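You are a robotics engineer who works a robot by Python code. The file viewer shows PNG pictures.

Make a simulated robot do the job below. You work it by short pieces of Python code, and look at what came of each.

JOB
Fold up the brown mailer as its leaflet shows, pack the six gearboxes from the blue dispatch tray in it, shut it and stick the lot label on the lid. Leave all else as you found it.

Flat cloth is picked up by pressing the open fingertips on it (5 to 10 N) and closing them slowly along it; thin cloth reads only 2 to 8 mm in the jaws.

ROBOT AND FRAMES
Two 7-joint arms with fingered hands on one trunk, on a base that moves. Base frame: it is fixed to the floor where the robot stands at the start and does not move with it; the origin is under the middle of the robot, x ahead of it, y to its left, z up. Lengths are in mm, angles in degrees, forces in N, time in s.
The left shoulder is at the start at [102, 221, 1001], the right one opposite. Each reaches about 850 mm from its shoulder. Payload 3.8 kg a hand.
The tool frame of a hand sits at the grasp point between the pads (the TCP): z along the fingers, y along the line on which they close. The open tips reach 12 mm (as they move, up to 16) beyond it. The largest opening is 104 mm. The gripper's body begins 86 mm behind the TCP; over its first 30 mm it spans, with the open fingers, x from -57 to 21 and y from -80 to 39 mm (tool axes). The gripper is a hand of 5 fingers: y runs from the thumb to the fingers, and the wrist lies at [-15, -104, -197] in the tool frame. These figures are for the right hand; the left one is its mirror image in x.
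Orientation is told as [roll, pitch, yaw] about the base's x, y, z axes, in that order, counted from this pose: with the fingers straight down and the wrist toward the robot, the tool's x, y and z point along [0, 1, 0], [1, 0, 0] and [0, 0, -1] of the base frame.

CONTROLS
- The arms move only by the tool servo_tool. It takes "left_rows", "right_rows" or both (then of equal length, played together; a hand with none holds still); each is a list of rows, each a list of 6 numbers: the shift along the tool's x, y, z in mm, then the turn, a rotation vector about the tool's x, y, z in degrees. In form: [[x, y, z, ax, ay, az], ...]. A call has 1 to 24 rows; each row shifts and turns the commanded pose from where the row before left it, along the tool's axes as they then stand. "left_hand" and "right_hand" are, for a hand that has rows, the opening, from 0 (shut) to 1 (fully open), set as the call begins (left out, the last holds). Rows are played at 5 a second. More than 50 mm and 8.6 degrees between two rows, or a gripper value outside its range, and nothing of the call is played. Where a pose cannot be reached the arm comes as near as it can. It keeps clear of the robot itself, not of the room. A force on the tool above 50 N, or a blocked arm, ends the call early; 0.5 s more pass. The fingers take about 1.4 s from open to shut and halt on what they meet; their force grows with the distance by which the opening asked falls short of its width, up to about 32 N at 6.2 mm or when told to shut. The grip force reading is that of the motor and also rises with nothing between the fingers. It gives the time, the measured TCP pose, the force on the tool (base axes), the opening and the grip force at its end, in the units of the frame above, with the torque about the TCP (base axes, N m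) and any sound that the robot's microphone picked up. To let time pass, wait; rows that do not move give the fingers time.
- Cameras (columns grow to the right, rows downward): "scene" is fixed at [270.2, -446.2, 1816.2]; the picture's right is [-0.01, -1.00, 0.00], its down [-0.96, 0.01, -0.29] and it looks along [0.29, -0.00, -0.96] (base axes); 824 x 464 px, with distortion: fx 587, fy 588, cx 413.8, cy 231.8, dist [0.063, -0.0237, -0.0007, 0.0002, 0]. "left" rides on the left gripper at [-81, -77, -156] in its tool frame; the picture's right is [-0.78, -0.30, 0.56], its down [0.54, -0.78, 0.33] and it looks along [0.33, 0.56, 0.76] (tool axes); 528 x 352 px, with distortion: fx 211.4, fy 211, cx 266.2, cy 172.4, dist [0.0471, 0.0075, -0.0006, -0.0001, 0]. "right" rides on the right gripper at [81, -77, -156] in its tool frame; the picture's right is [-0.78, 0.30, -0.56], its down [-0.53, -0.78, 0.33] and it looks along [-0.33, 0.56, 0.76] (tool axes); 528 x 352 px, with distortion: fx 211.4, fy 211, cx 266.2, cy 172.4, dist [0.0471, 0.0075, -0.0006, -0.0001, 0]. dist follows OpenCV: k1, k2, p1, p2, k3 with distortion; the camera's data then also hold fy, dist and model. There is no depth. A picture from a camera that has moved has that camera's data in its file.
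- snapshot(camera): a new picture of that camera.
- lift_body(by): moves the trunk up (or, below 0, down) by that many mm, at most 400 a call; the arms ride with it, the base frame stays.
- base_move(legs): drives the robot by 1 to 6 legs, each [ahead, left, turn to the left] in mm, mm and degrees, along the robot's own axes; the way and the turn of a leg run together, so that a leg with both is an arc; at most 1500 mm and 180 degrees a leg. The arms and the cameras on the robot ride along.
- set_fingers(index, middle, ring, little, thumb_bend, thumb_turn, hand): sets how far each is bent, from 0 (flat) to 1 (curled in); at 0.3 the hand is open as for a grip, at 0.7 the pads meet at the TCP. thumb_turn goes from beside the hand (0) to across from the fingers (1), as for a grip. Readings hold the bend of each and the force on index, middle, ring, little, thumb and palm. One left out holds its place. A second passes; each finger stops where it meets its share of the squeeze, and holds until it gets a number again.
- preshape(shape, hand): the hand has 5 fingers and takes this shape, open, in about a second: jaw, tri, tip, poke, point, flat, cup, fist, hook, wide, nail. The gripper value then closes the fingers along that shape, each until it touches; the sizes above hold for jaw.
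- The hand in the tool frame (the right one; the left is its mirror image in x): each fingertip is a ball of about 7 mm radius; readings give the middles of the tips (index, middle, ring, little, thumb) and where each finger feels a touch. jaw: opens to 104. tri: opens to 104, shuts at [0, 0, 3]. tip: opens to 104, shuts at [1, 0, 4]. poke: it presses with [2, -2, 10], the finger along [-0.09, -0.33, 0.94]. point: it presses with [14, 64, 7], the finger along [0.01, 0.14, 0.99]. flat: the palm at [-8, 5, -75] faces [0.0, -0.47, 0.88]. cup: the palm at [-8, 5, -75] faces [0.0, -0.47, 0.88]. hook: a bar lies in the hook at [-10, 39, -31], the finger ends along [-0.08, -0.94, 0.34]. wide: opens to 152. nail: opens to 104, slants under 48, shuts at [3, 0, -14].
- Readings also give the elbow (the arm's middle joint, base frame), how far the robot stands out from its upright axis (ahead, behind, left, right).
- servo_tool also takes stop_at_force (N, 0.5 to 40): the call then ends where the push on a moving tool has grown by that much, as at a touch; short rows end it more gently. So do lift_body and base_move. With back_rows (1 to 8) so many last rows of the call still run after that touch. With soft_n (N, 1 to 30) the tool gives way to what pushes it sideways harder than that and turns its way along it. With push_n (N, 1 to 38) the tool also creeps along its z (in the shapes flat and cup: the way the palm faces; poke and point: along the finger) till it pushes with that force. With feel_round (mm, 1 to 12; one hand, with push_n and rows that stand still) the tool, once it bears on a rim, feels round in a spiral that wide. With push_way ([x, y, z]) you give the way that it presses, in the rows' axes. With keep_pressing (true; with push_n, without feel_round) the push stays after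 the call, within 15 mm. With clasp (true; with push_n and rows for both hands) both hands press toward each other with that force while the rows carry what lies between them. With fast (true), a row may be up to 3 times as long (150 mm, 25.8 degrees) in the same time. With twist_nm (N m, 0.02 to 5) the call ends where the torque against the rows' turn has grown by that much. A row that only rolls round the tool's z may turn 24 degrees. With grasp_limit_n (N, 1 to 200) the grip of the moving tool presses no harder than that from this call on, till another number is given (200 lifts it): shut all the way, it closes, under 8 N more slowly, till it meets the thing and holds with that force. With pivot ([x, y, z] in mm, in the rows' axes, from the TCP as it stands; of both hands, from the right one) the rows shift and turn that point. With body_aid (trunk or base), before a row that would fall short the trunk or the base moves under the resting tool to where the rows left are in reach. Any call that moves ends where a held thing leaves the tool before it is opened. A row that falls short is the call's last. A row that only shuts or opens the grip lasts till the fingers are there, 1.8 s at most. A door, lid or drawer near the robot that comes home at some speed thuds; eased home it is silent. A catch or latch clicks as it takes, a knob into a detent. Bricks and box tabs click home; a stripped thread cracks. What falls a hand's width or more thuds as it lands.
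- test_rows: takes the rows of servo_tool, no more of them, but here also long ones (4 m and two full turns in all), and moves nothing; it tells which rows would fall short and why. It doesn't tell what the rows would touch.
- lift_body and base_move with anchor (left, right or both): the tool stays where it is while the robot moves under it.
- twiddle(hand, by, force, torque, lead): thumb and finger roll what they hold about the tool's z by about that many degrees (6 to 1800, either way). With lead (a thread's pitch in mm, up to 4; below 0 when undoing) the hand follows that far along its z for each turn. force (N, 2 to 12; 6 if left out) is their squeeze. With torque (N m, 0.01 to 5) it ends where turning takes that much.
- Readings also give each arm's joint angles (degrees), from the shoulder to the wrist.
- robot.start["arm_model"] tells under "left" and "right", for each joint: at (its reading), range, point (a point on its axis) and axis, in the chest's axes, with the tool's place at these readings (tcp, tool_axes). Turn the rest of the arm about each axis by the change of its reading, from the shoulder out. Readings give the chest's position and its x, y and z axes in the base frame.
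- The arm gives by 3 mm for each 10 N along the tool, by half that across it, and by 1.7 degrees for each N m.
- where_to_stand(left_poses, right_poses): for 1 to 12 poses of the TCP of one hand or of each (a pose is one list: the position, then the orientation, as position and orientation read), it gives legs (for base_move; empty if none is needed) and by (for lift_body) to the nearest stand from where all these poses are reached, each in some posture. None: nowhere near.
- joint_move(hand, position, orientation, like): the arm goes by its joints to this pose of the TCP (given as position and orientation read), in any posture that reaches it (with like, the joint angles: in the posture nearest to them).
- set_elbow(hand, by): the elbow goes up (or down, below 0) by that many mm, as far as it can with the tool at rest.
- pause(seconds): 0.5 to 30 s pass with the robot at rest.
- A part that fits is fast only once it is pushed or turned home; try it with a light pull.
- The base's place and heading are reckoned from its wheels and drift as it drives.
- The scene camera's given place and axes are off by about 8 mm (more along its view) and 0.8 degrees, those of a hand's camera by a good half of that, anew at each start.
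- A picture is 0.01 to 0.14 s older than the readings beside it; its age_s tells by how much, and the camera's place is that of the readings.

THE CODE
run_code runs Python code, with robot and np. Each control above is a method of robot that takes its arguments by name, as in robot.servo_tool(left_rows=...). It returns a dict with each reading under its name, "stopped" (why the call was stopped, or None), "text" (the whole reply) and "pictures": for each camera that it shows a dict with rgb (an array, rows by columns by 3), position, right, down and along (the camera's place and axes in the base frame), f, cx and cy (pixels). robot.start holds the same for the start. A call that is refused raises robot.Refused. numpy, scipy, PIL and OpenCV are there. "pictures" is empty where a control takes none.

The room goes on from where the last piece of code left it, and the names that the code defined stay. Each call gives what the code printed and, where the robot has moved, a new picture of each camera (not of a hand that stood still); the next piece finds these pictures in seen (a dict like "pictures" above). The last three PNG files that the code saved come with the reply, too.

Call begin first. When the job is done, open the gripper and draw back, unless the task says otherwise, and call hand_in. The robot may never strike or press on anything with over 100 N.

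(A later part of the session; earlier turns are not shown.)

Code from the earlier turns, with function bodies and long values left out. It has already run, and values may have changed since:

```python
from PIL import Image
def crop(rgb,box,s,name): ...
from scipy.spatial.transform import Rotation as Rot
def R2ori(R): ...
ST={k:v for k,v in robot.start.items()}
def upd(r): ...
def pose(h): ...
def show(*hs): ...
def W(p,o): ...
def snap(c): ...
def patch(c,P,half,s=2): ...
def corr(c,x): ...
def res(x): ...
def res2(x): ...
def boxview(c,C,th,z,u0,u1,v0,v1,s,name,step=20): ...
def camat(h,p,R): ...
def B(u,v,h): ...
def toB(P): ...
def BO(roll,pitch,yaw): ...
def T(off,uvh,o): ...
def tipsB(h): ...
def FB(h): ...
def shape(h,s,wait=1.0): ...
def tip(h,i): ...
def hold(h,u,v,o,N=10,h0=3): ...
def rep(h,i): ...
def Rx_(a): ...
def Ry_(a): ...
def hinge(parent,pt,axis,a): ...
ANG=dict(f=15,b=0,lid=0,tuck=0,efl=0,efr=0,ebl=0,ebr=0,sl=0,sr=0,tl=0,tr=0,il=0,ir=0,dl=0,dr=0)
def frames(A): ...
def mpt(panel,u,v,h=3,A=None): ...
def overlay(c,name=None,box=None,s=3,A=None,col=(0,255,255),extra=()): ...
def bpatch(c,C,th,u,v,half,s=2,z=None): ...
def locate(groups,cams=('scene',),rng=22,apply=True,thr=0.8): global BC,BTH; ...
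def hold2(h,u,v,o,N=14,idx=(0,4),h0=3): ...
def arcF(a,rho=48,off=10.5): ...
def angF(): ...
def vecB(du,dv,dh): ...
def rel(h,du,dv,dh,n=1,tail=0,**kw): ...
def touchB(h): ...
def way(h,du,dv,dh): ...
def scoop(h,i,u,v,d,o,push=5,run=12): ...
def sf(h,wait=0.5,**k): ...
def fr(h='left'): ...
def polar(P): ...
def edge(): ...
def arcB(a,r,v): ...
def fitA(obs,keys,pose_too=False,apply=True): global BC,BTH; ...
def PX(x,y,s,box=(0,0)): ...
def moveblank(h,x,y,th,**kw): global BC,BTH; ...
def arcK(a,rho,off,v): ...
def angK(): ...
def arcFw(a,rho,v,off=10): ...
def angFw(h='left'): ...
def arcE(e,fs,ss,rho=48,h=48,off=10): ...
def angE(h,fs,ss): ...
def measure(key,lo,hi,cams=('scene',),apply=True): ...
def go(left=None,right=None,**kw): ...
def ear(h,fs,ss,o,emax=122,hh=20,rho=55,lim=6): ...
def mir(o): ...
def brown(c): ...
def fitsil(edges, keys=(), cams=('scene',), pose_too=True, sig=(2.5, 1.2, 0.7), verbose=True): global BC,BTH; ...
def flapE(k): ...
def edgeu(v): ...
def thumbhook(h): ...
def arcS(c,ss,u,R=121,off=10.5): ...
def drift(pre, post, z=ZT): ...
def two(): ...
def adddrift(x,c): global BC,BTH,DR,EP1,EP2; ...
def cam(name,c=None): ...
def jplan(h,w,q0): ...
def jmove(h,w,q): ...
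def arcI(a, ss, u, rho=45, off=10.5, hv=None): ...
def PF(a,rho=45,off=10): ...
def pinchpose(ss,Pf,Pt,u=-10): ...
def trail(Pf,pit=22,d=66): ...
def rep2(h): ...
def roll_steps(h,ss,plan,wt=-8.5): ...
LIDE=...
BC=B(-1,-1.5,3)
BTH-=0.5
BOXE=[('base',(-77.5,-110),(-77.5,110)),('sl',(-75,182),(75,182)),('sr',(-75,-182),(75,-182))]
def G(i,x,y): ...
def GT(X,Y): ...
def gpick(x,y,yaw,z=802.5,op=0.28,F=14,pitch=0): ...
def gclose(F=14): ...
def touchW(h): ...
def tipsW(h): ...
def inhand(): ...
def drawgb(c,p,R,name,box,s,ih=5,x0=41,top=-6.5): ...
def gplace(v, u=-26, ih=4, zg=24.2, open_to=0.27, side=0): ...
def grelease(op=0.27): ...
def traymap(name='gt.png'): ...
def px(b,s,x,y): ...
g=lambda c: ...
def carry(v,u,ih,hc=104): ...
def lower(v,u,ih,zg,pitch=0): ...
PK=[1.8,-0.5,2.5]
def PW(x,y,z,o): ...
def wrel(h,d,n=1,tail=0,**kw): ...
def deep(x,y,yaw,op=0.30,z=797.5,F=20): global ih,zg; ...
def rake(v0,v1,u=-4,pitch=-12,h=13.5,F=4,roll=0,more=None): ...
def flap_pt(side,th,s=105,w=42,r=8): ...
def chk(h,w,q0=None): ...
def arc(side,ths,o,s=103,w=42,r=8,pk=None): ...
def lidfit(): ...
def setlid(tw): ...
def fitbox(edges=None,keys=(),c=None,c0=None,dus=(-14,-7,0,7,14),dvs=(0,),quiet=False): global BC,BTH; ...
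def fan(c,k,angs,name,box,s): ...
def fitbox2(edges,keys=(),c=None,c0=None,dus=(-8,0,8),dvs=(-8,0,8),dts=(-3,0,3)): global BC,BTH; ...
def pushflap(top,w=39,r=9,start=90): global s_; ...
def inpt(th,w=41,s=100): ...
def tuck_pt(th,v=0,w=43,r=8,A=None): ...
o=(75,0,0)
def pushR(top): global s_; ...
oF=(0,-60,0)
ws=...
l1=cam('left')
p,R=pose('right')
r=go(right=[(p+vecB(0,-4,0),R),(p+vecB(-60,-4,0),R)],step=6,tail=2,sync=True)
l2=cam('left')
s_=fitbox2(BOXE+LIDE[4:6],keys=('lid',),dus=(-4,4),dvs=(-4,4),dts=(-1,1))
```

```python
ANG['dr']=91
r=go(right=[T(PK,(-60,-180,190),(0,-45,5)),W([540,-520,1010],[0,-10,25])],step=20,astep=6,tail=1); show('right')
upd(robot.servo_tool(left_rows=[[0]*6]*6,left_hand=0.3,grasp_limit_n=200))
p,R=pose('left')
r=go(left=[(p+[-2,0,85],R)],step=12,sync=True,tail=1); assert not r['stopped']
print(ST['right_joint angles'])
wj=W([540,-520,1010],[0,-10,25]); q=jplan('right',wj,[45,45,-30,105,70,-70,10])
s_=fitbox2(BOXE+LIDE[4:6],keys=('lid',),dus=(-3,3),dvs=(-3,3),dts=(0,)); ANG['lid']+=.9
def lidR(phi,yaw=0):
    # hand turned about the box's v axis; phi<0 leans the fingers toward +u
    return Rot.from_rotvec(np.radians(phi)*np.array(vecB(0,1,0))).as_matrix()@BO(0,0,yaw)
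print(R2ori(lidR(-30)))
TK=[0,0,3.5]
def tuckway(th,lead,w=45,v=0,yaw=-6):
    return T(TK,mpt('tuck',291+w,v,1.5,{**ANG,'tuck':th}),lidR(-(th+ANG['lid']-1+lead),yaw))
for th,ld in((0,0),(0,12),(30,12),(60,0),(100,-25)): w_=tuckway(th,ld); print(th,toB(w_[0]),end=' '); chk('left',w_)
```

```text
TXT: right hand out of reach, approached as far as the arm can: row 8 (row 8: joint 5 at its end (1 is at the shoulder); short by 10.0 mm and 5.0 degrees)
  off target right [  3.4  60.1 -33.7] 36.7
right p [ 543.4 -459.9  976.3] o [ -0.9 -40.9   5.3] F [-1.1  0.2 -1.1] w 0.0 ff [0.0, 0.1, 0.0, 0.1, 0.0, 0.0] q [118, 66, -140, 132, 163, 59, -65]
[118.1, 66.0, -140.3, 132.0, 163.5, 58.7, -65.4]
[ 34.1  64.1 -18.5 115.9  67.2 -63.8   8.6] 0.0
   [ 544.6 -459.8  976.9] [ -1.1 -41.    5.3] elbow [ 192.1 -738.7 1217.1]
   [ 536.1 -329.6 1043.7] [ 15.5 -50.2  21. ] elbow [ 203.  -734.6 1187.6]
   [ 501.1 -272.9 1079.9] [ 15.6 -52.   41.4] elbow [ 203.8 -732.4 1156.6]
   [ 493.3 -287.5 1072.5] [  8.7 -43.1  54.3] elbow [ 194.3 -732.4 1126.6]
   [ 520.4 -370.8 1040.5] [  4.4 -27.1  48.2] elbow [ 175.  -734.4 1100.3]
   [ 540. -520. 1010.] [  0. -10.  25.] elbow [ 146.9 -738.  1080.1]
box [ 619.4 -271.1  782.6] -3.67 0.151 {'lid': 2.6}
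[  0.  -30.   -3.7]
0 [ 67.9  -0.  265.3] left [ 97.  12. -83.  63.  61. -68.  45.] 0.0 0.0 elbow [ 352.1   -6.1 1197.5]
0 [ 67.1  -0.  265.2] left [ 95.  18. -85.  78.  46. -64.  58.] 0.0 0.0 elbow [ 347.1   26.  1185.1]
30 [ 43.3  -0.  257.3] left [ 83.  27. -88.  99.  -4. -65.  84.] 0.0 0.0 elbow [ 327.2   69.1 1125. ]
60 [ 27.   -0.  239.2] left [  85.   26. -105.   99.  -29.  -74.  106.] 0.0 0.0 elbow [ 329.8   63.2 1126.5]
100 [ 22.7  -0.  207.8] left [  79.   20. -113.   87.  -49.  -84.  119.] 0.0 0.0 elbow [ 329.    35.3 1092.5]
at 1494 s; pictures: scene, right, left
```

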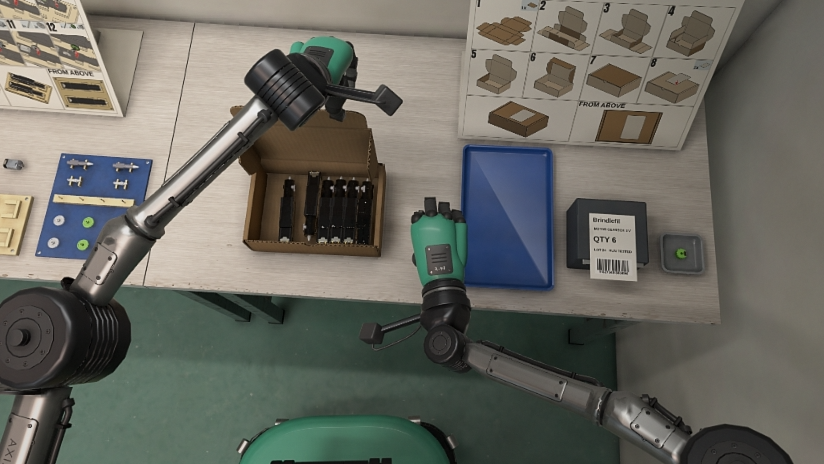

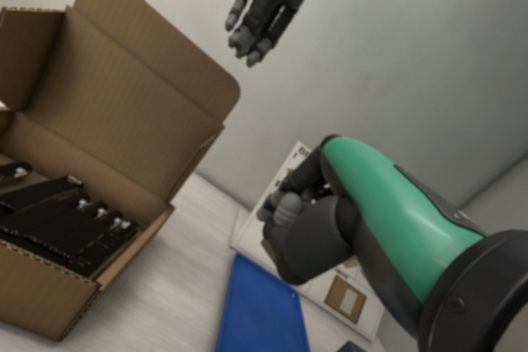

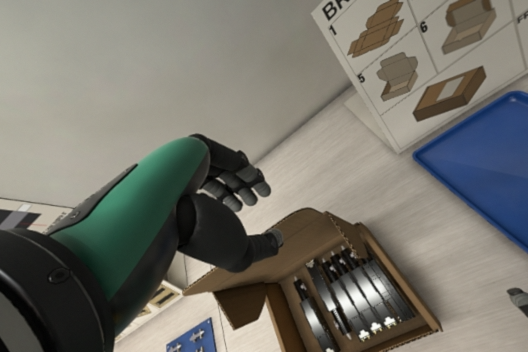

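```python
r=go(left=[T([0,0,0],(66,0,305),(0,0,-6))],step=20,astep=5,tail=1); show('left')
r=go(right=[W([560,-600,1010],[0,-55,-8])],step=20,astep=5,tail=1,sync=True); show('right')
wj=W([540,-600,1030],[0,-10,20]); q=jplan('right',wj,[45,45,-30,105,70,-70,10])
```

```text
left p [ 685.7 -275.3 1084.9] o [-0.1 -0.1 -9.7] F [ 0.2 -0.2 -0.5] w 30.1 ff [0.0, 0.0, 0.0, 0.0, 0.0, 0.1] q [102, 10, -82, 59, 66, -72, 41]
right p [ 560.8 -598.5 1010.3] o [ -0.2 -54.9  -7.9] F [1.  0.9 0.1] w 0.0 ff [0.0, 0.0, 0.0, 0.1, 0.1, 0.0] q [104, 86, -126, 127, 144, 56, -61]
[ 24.1  64.1  -0.5 110.9  71.4 -68.7   0.8] 0.0
   [ 560.6 -599.1 1011.4] [ -0.2 -55.   -7.9] elbow [ 102.5 -768.3 1172.7]
   [ 581.5 -481.1 1063.7] [  0.2 -58.3  19.3] elbow [ 126.6 -763.5 1168.9]
   [ 567.2 -409.5 1081.3] [ -4.4 -52.6  42.6] elbow [ 144.7 -757.4 1153.7]
   [ 557.9 -406.9 1074.3] [ -5.1 -40.6  50.2] elbow [ 152.5 -751.2 1129.8]
   [ 559.8 -474.5 1055.6] [ -2.8 -26.   41.6] elbow [ 147.  -745.7 1101. ]
   [ 540. -600. 1030.] [ -0. -10.  20.] elbow [ 126.4 -741.1 1072.1]
at 1497 s; pictures: scene, right, left
```

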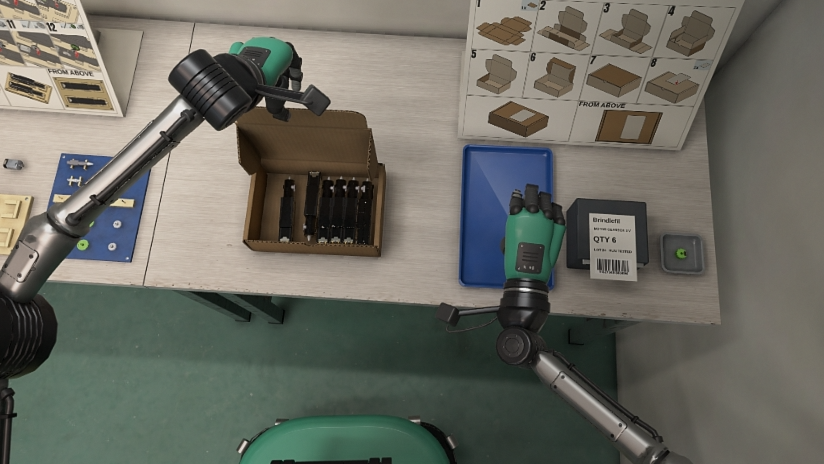

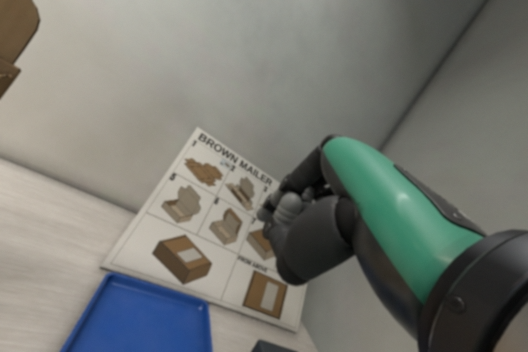

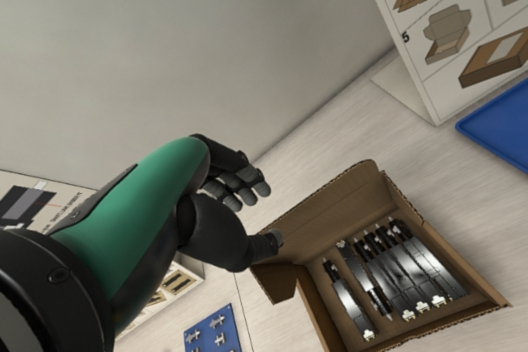

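```python
jmove('right',wj,q)
r=go(right=[T(PK,(60,-260,240),(45,0,10)),T(PK,(120,-225,215),(80,0,0))],step=22,astep=6,tail=1); show('right')
r=go(left=[T([0,0,0],(67,0,290),lidR(-2.5,-6)),tuckway(0,0,w=44)],step=6,stop_at_force=2.5,tail=2); show('left'); assert not r['stopped']
upd(robot.servo_tool(left_rows=[[0]*6]*8,left_hand=0.0,grasp_limit_n=24)); show('left'); print(touchB('left'))
r_=cam('right'); overlay(r_,'r.png',box=(0,80,300,352),s=3.5);
```

```text
right p [ 539.7 -599.7 1030.2] o [  0.4 -10.   19.8] F [-0.1  1.4  0.7] w 0.0 ff [0.0, 0.1, 0.0, 0.0, 0.0, 0.0] q [24, 64, 0, 111, 71, -68, 1]
right p [ 725.7 -504.8  992.6] o [80.  -0.4 -3.4] F [-0.6  0.8 -0.1] w 0.0 ff [0.0, 0.0, 0.0, 0.0, 0.0, 0.0] q [63, 22, -2, 28, 96, -67, -7]
left p [ 687.2 -275.  1043.7] o [ 0.3 -2.3 -9.7] F [ 0.5 -1.6  0.2] w 30.1 ff [0.0, 0.1, 0.0, 0.0, 0.0, 0.0] q [98, 12, -85, 64, 62, -67, 46]
left p [ 687.4 -274.9 1043.4] o [ 0.2 -2.4 -9.9] F [ 0.4  1.  -0.3] w 0.0 ff [11.9, 5.5, 3.6, 0.1, 21.1, 0.0] q [98, 12, -85, 64, 62, -67, 46]
[[69.2, -6.0, 260.2], [68.9, 11.5, 261.2], [69.1, 27.3, 263.2], None, [66.4, 0.1, 262.0]]
at 1510 s; pictures: scene, right, left, r.png
```

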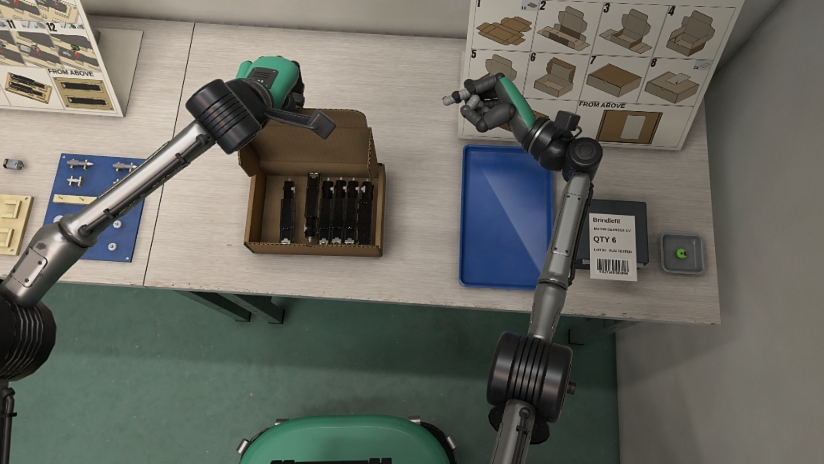

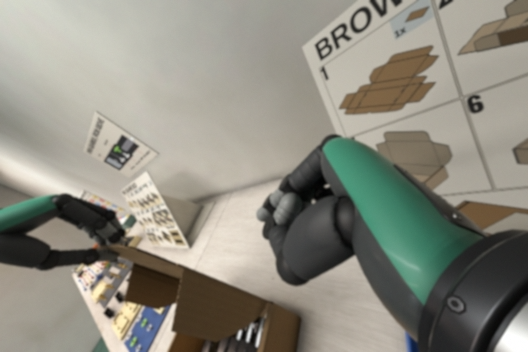

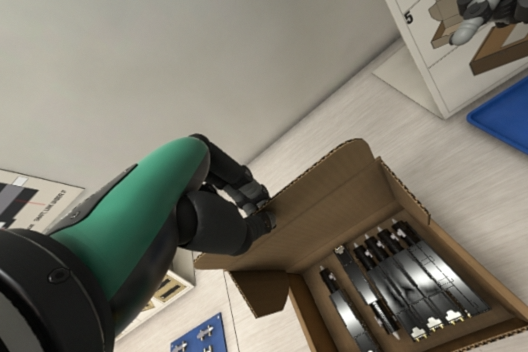

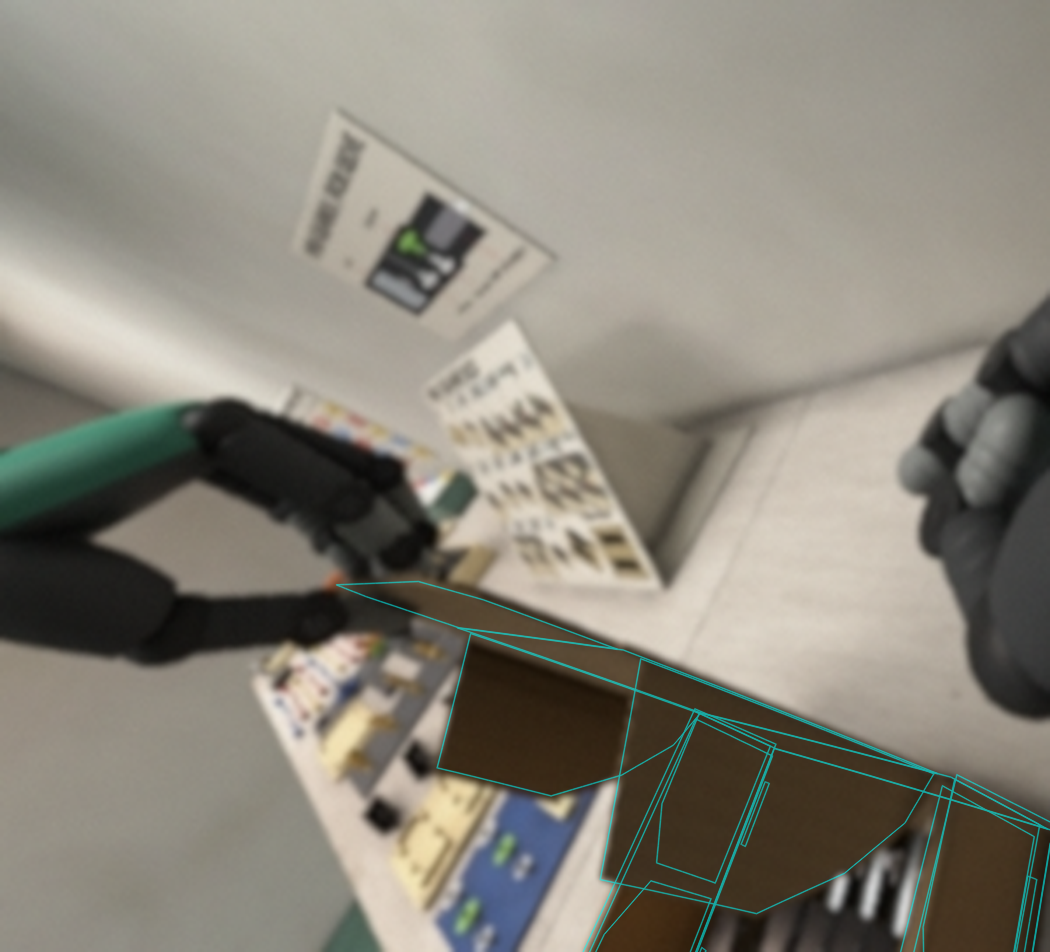

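```python
L0=ANG['lid']
def tw_(th):
    lid=L0-5.5*np.clip((th-20)/50,0,1); lead=np.interp(th,[0,8,35,60,100],[0,10,10,0,-22])
    A={**ANG,'tuck':th,'lid':lid}
    return T(TK,mpt('tuck',291+44,0,1.5,A),lidR(-(th+lid-1+lead),-6)),A
r=go(left=[tw_(t)[0] for t in range(4,37,4)],step=4,astep=3.5,tail=3); show('left'); print(touchB('left'),FB('left'))
r_=cam('right'); overlay(r_,'r.png',box=(20,180,320,352),s=4,A=tw_(36)[1])
s_=cam('scene'); overlay(s_,'sc.png',box=(200,80,420,280),s=4,A=tw_(36)[1]);
```

```text
off target left [-2.2 -0.6  4.9] 0.3
left p [ 662.8 -274.6 1039. ] o [  6.5 -45.9 -12.7] F [-1.5 -0.5  5.8] w 0.0 ff [16.6, 3.6, 5.6, 3.8, 28.6, 0.1] q [89, 27, -96, 100, -3, -66, 91]
[[46.3, -8.0, 261.2], [46.1, 9.5, 259.0], [42.8, 25.6, 260.6], [35.2, 40.9, 270.0], [44.3, -0.2, 255.5]] [-1.5 -0.6  5.8]
at 1514 s; pictures: scene, left, r.png, sc.png
```

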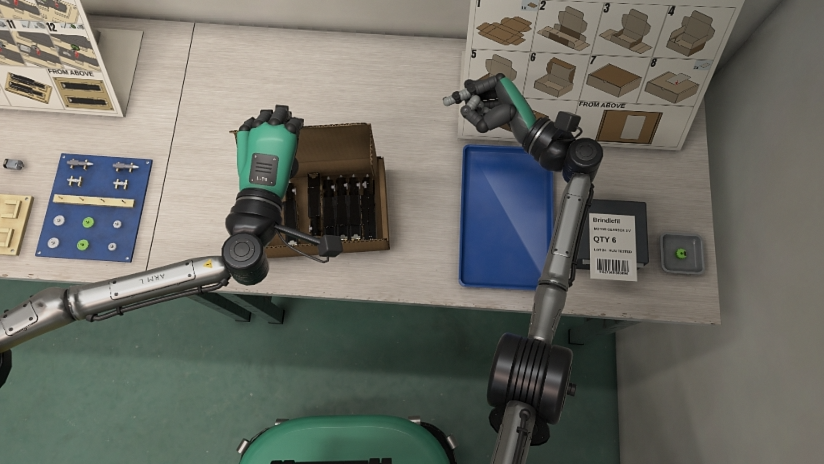

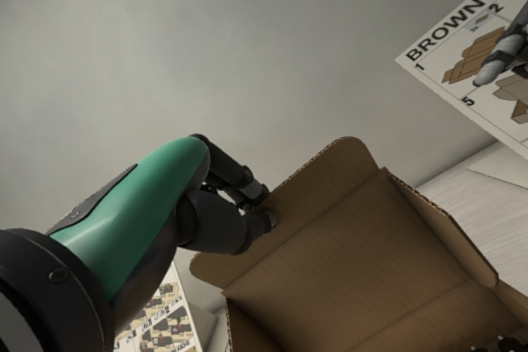

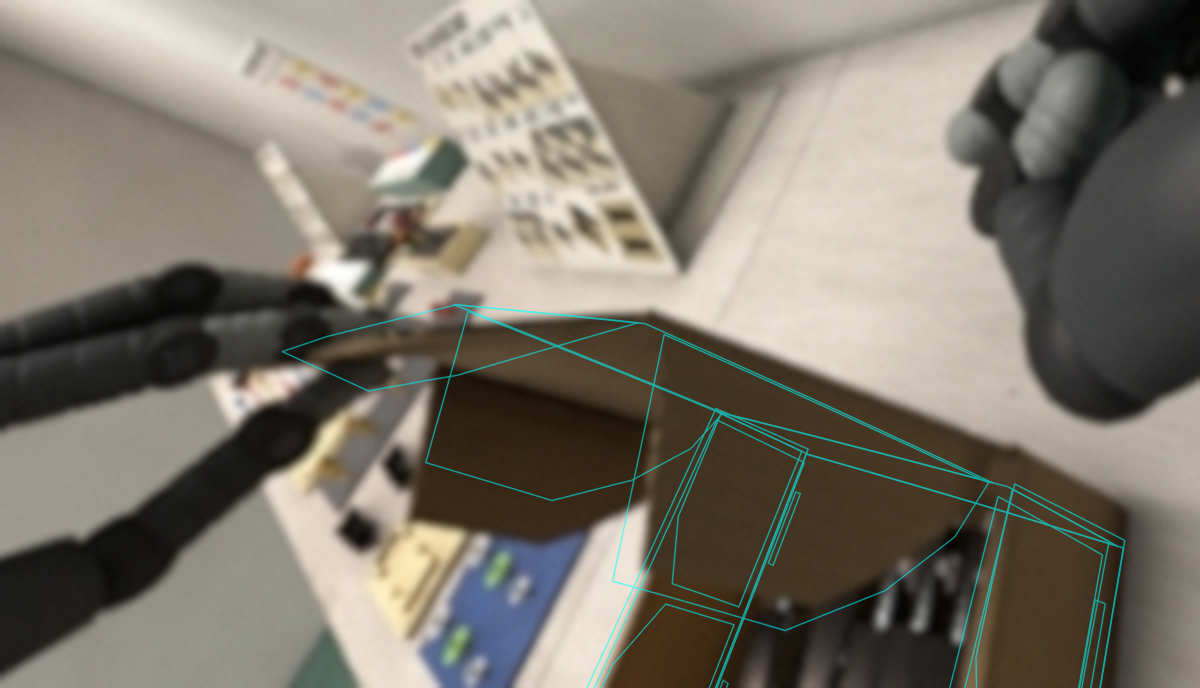

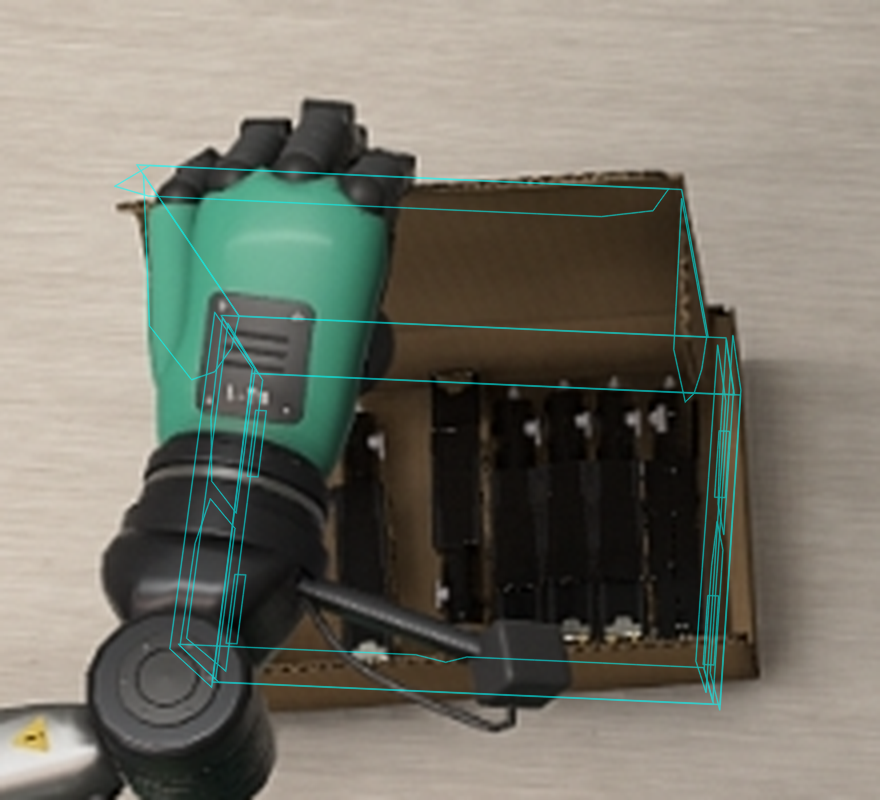

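```python
ANG['tuck']=25
E2=[('base',(-77.5,-110),(-77.5,40)),BOXE[2],('lid',(150,-106),(288,-106))]
s_=fitbox2(E2,keys=(),c=s_,c0=(620,-276,3.5),dus=(-4,4),dvs=(-4,4),dts=(-1,1))
l_=cam('left')
overlay(s_,'sc.png',box=(200,80,420,280),s=4); overlay(r_,'r.png',box=(20,180,320,352),s=4); overlay(l_,'l.png',box=(170,110,528,352),s=3)
print(touchB('left'),toB(pose('left')[0]))
```

```text
box [ 616.8 -281.6  782.6] 5.1 0.233 {}
[[48.1, -4.7, 261.2], [50.6, 12.6, 259.0], [49.7, 29.0, 260.6], [44.5, 45.4, 270.0], [47.3, 3.3, 255.5]] [ 46.5   2.9 259.5]
at 1514 s; pictures: sc.png, r.png, l.png
```

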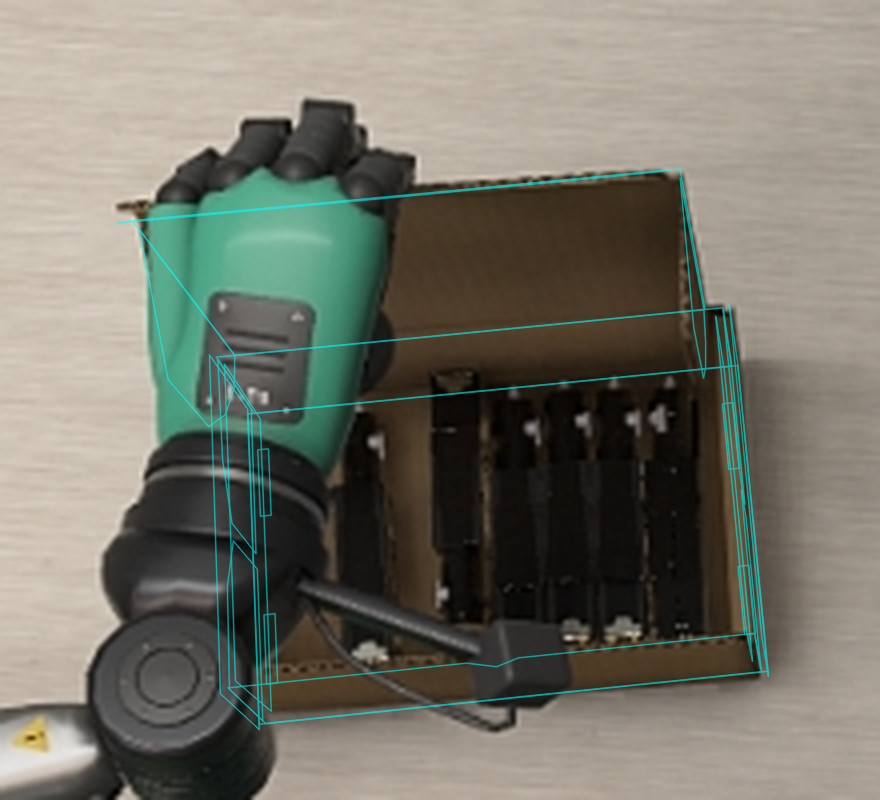

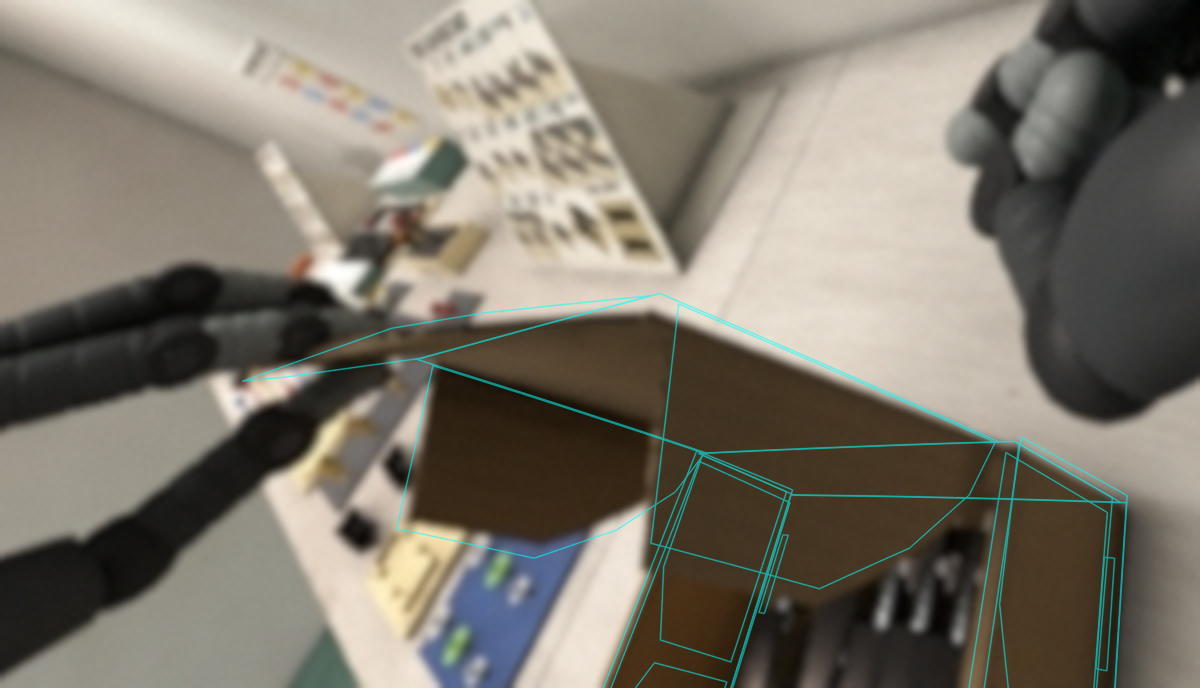

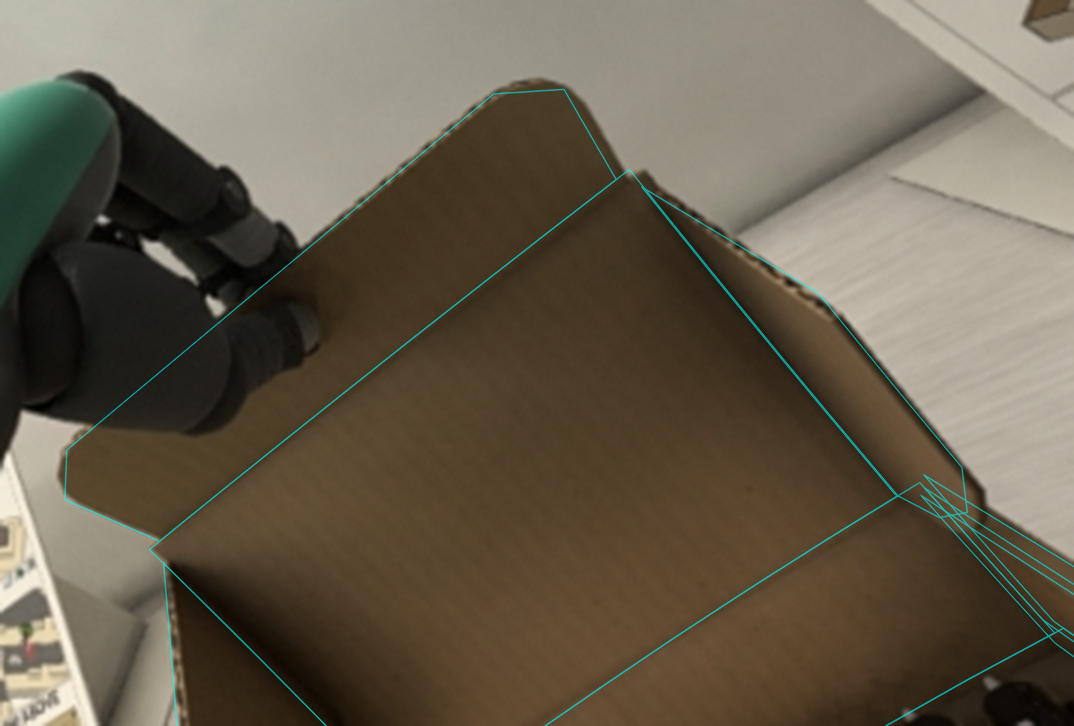

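```python
obs=[(l_,'lid',291,-105,px((170,110),3,645,172)),(l_,'lid',291,105,px((170,110),3,152,543)),(l_,'dr',265,-160,px((170,110),3,832,315)),(l_,'tuck',350,-82,px((170,110),3,497,92)),
(r_,'lid',291,-105,px((20,180),4,655,313)),(r_,'dl',265,160,px((20,180),4,410,520)),(r_,'dr',265,-160,px((20,180),4,645,568)),(s_,'base',-77,-117,px((200,80),4,762,680)),(s_,'lid',291,-105,px((200,80),4,682,173))]
fitA(obs,['lid','tuck'],pose_too=True); print(BC,BTH)
p,R=pose('left'); print(toB(p+R@TK), mpt('tuck',291+46,0,1.5))
Rrel=BO(0,0,0).T@R; print(R2ori(Rot.from_euler('z',-BTH,degrees=True).as_matrix()@R))
```

```text
{'lid': np.float64(5.4), 'tuck': np.float64(21.8)} [ 3.4  2.3 -2.4] res [1.3 0.5 1.7 0.9 0.6 0.7 0.3 0.9 2.4]
[ 620.1 -279.3  782.6] 2.734663480671294
[ 45.4   2.4 257.1] [ 44.7   0.  257.8]
[  6.5 -45.9 -15.4]
at 1514 s; pictures: none, as the robot has not moved
```

```python
R36=pose('left')[1]
def tw2(th):
    lid=np.interp(th,[22,45,75,110],[5.4,2,-1,-2]); dphi=np.interp(th,[22,40,70,105],[0,9,26,38])
    A={**ANG,'tuck':th,'lid':lid}
    R=Rot.from_rotvec(-np.radians(dphi)*np.array(vecB(0,1,0))).as_matrix()@R36
    return T(TK,mpt('tuck',291+46,2.4,1.5,A),R),A
r=go(left=[tw2(t)[0] for t in range(34,75,4)],step=4,astep=3.5,tail=3); show('left'); print(touchB('left'),FB('left'))
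r_=cam('right'); overlay(r_,'r.png',box=(20,180,320,352),s=4,A=tw2(70)[1])
l_=cam('left'); overlay(l_,'l.png',box=(170,110,528,352),s=3,A=tw2(70)[1]);
```

```text
off target left [-1.7  0.5  3.9] 0.4
left p [ 652.8 -274.5 1015.4] o [ 29.4 -71.4 -32.9] F [-2.6 -0.6  7. ] w 0.0 ff [17.8, 3.6, 5.8, 0.5, 22.6, 0.0] q [80, 23, -107, 92, -44, -77, 110]
[[36.4, -4.5, 236.4], [37.4, 13.0, 236.4], [34.6, 30.3, 237.4], [24.8, 45.4, 241.7], [35.4, 4.4, 233.3]] [-2.6 -0.5  7. ]
at 1517 s; pictures: scene, left, r.png, l.png
```

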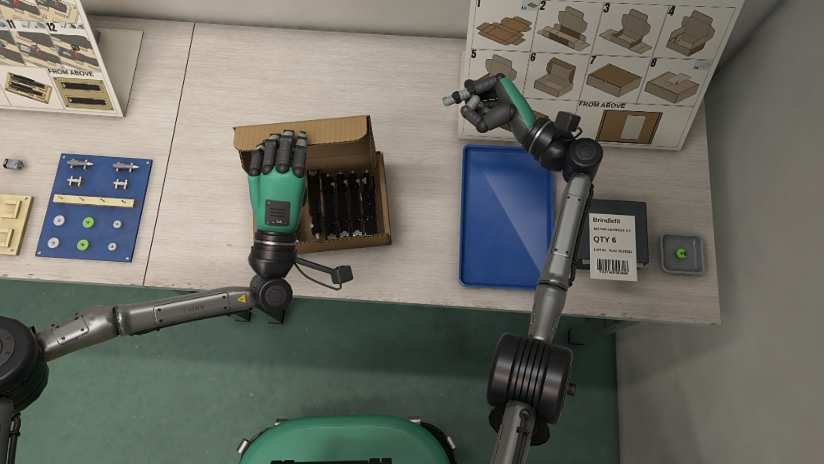

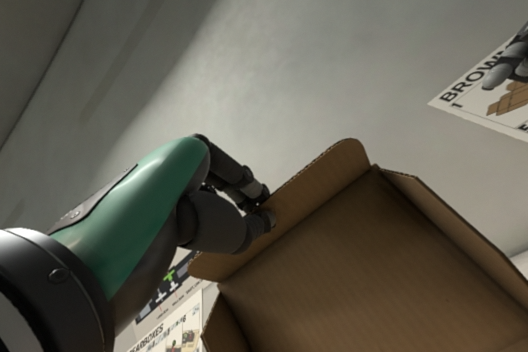

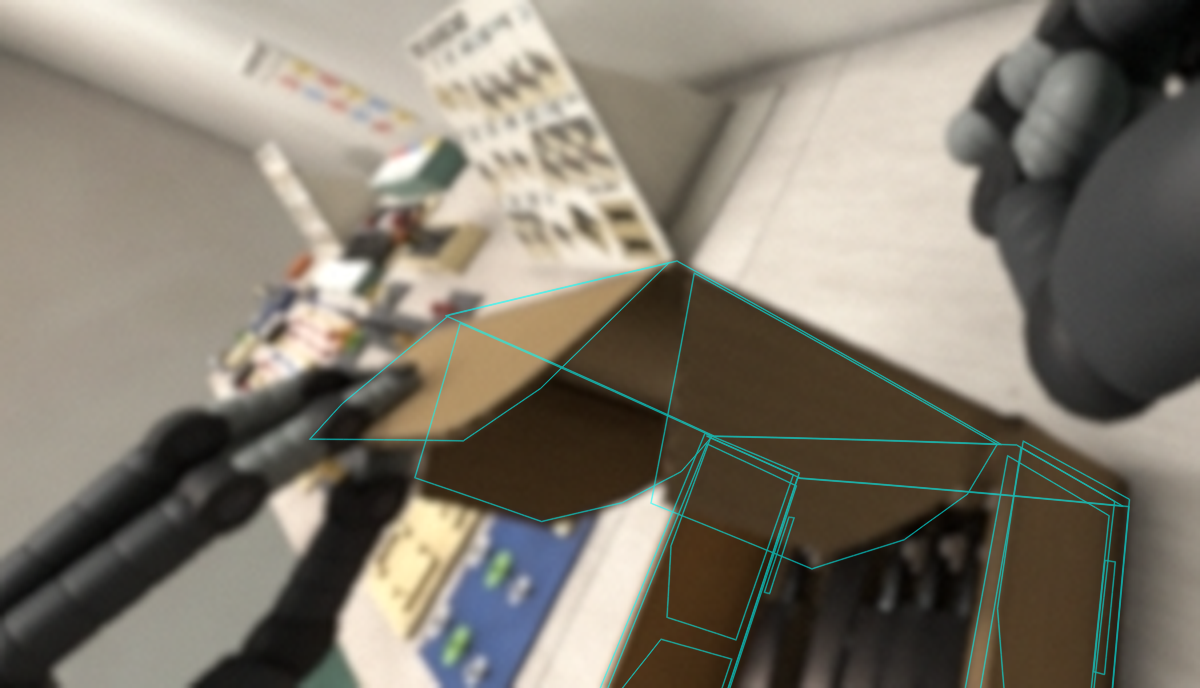

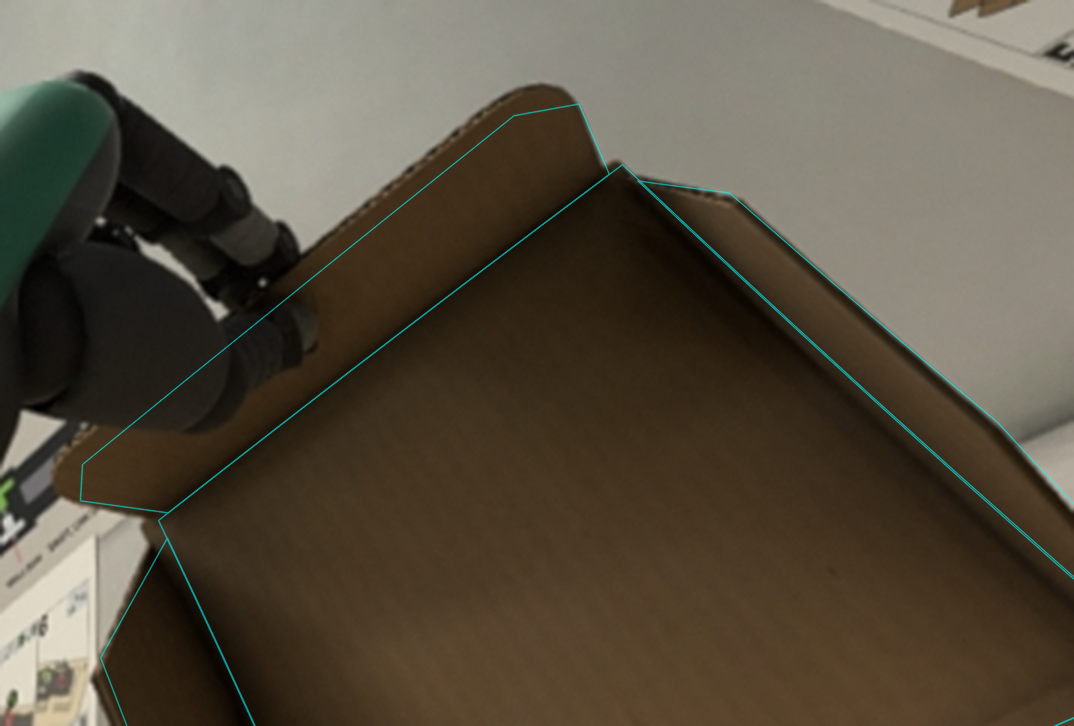

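```python
def tw3(th):
    w_,A=tw2(th); return (w_[0]+np.array(vecB(np.interp(th,[74,90],[0,10]),0,0)),w_[1])
r=go(left=[tw3(t) for t in range(78,103,4)],step=4,astep=3.5,tail=3); show('left'); print(touchB('left'),FB('left'))
r_=cam('right'); l_=cam('left'); s_=cam('scene')
crop(g(r_),(20,180,320,352),4,'r.png'); crop(g(l_),(170,110,528,352),3,'l.png'); crop(s_['rgb'],(200,80,420,280),4,'sc.png')
```

```text
off target left [-2.2  0.   5.2] 0.6
left p [ 662.8 -274.5  994.6] o [ 57.5 -78.  -60.3] F [-0.9 -0.2  6.7] w 0.0 ff [19.8, 4.8, 3.3, 0.1, 21.1, 0.0] q [76, 17, -110, 78, -57, -81, 118]
[[46.9, -4.3, 216.2], [48.4, 13.0, 216.3], [44.9, 30.2, 216.4], None, [44.9, 4.7, 213.0]] [-0.9 -0.2  6.7]
at 1520 s; pictures: scene, left, r.png, l.png, sc.png
```

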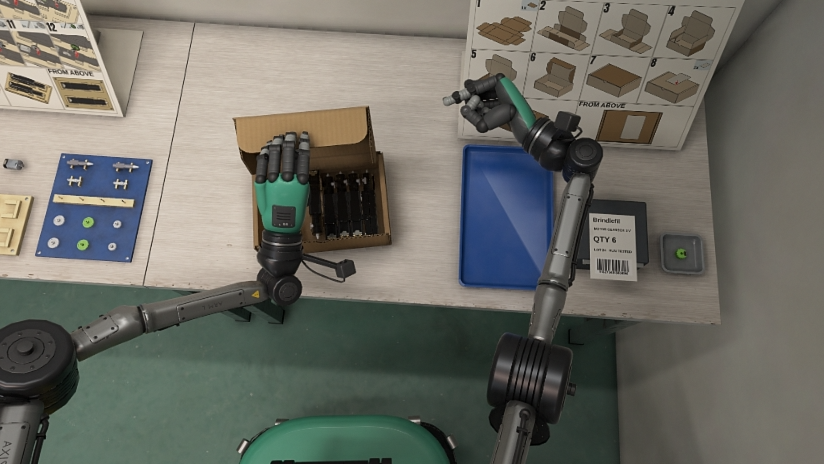

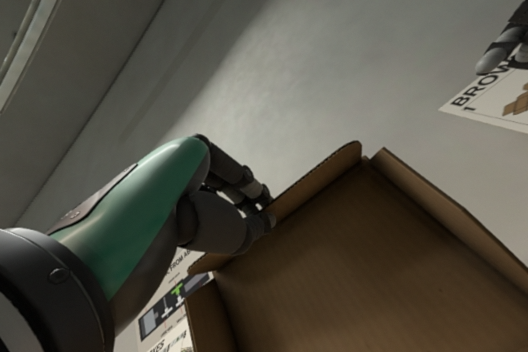

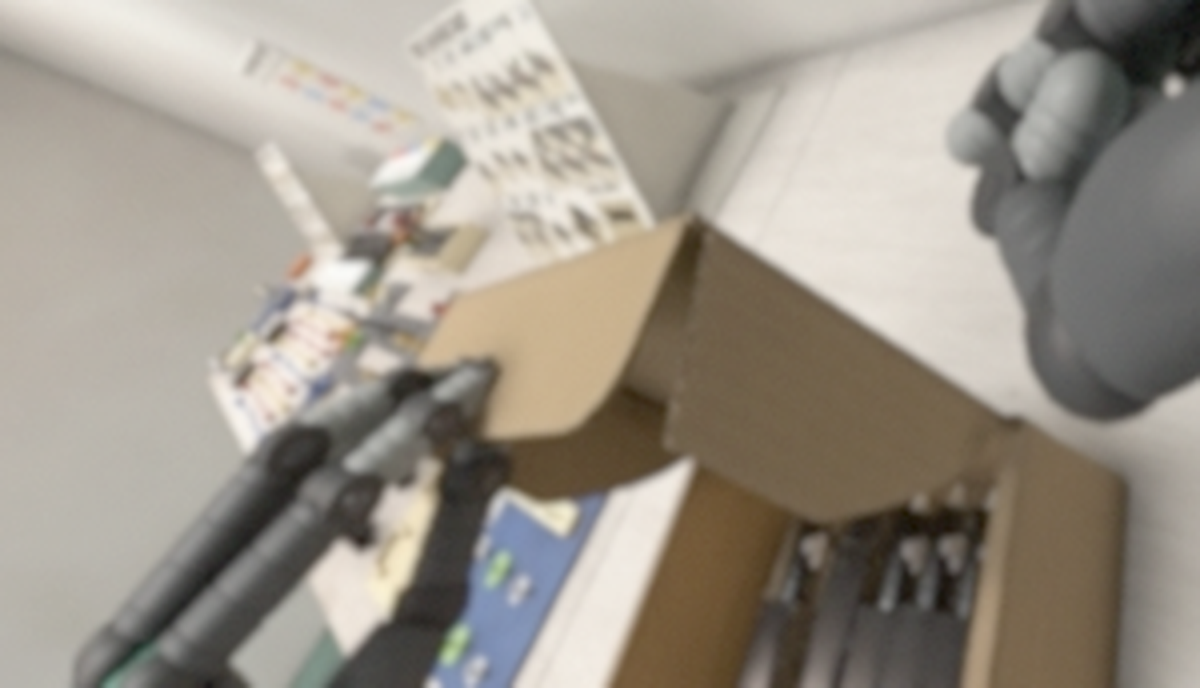

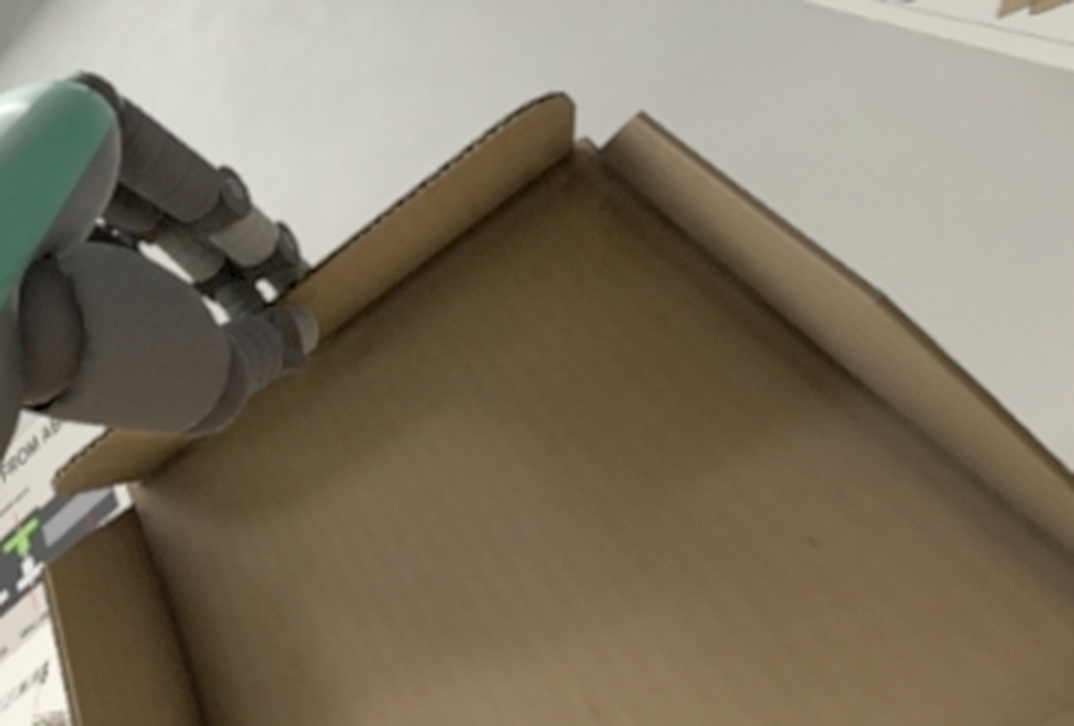

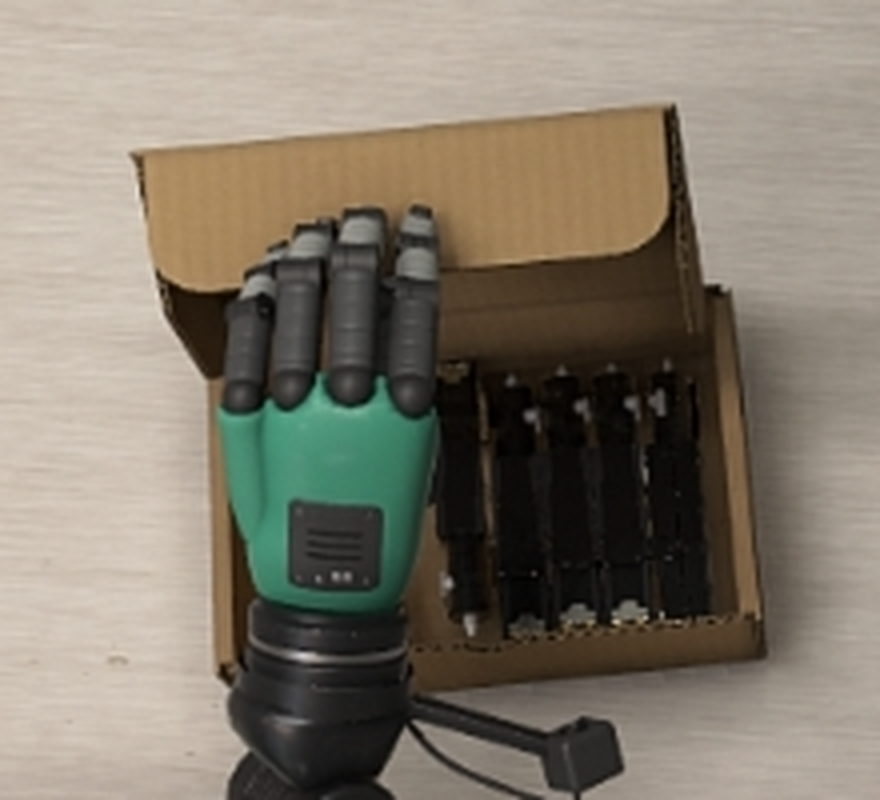

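```python
for t in(86,74,66,60):
    w_=tw2(t)[0]; r=go(left=[(w_[0]+np.array(vecB(6,0,0)),w_[1])],step=5,astep=4,tail=3); print(t,FB('left'),toB(pose('left')[0]))
    if FB('left')[2]<1.0: break
upd(robot.servo_tool(left_rows=[[0]*6]*6,left_hand=0.3,grasp_limit_n=200))
p,R=pose('left')
r=go(left=[(p-R[:,2]*50,R)],step=10,sync=True,tail=1)
r=go(left=[T([0,0,0],(-30,150,270),(0,-35,-25))],step=20,astep=6,tail=1); show('left')
r_=cam('right'); l_=cam('left'); s_=cam('scene')
ANG['tuck']=58; ANG['lid']=2
s_=fitbox2(BOXE+[('lid',(150,-106),(288,-106)),('lid',(291,-100),(291,100))],keys=('lid',),c=s_,c0=(625,-280,4),dus=(-4,4),dvs=(-4,4),dts=(-1,1))
overlay(r_,'r.png',box=(20,180,320,352),s=4); overlay(s_,'sc.png',box=(200,80,420,280),s=4);
```

```text
86 [ 0.  -1.5  2.5] [ 38.1   2.1 224.4]
74 [-1.  -2.1  0.7] [ 38.7   2.5 231.5]
  off target left [ 2.3 -0.1  2.9] 0.3
left p [ 585.3 -131.  1052.4] o [  0.  -34.8 -22.1] F [ 0.3 -1.2 -0.1] w 31.1 ff [0.1, 0.0, 0.0, 0.0, 0.1, 0.0] q [108, 65, -108, 123, 19, -36, 80]
box [ 624.8 -279.6  782.6] 4.82 0.254 {'lid': -1.7}
at 1528 s; pictures: scene, left, r.png, sc.png
```

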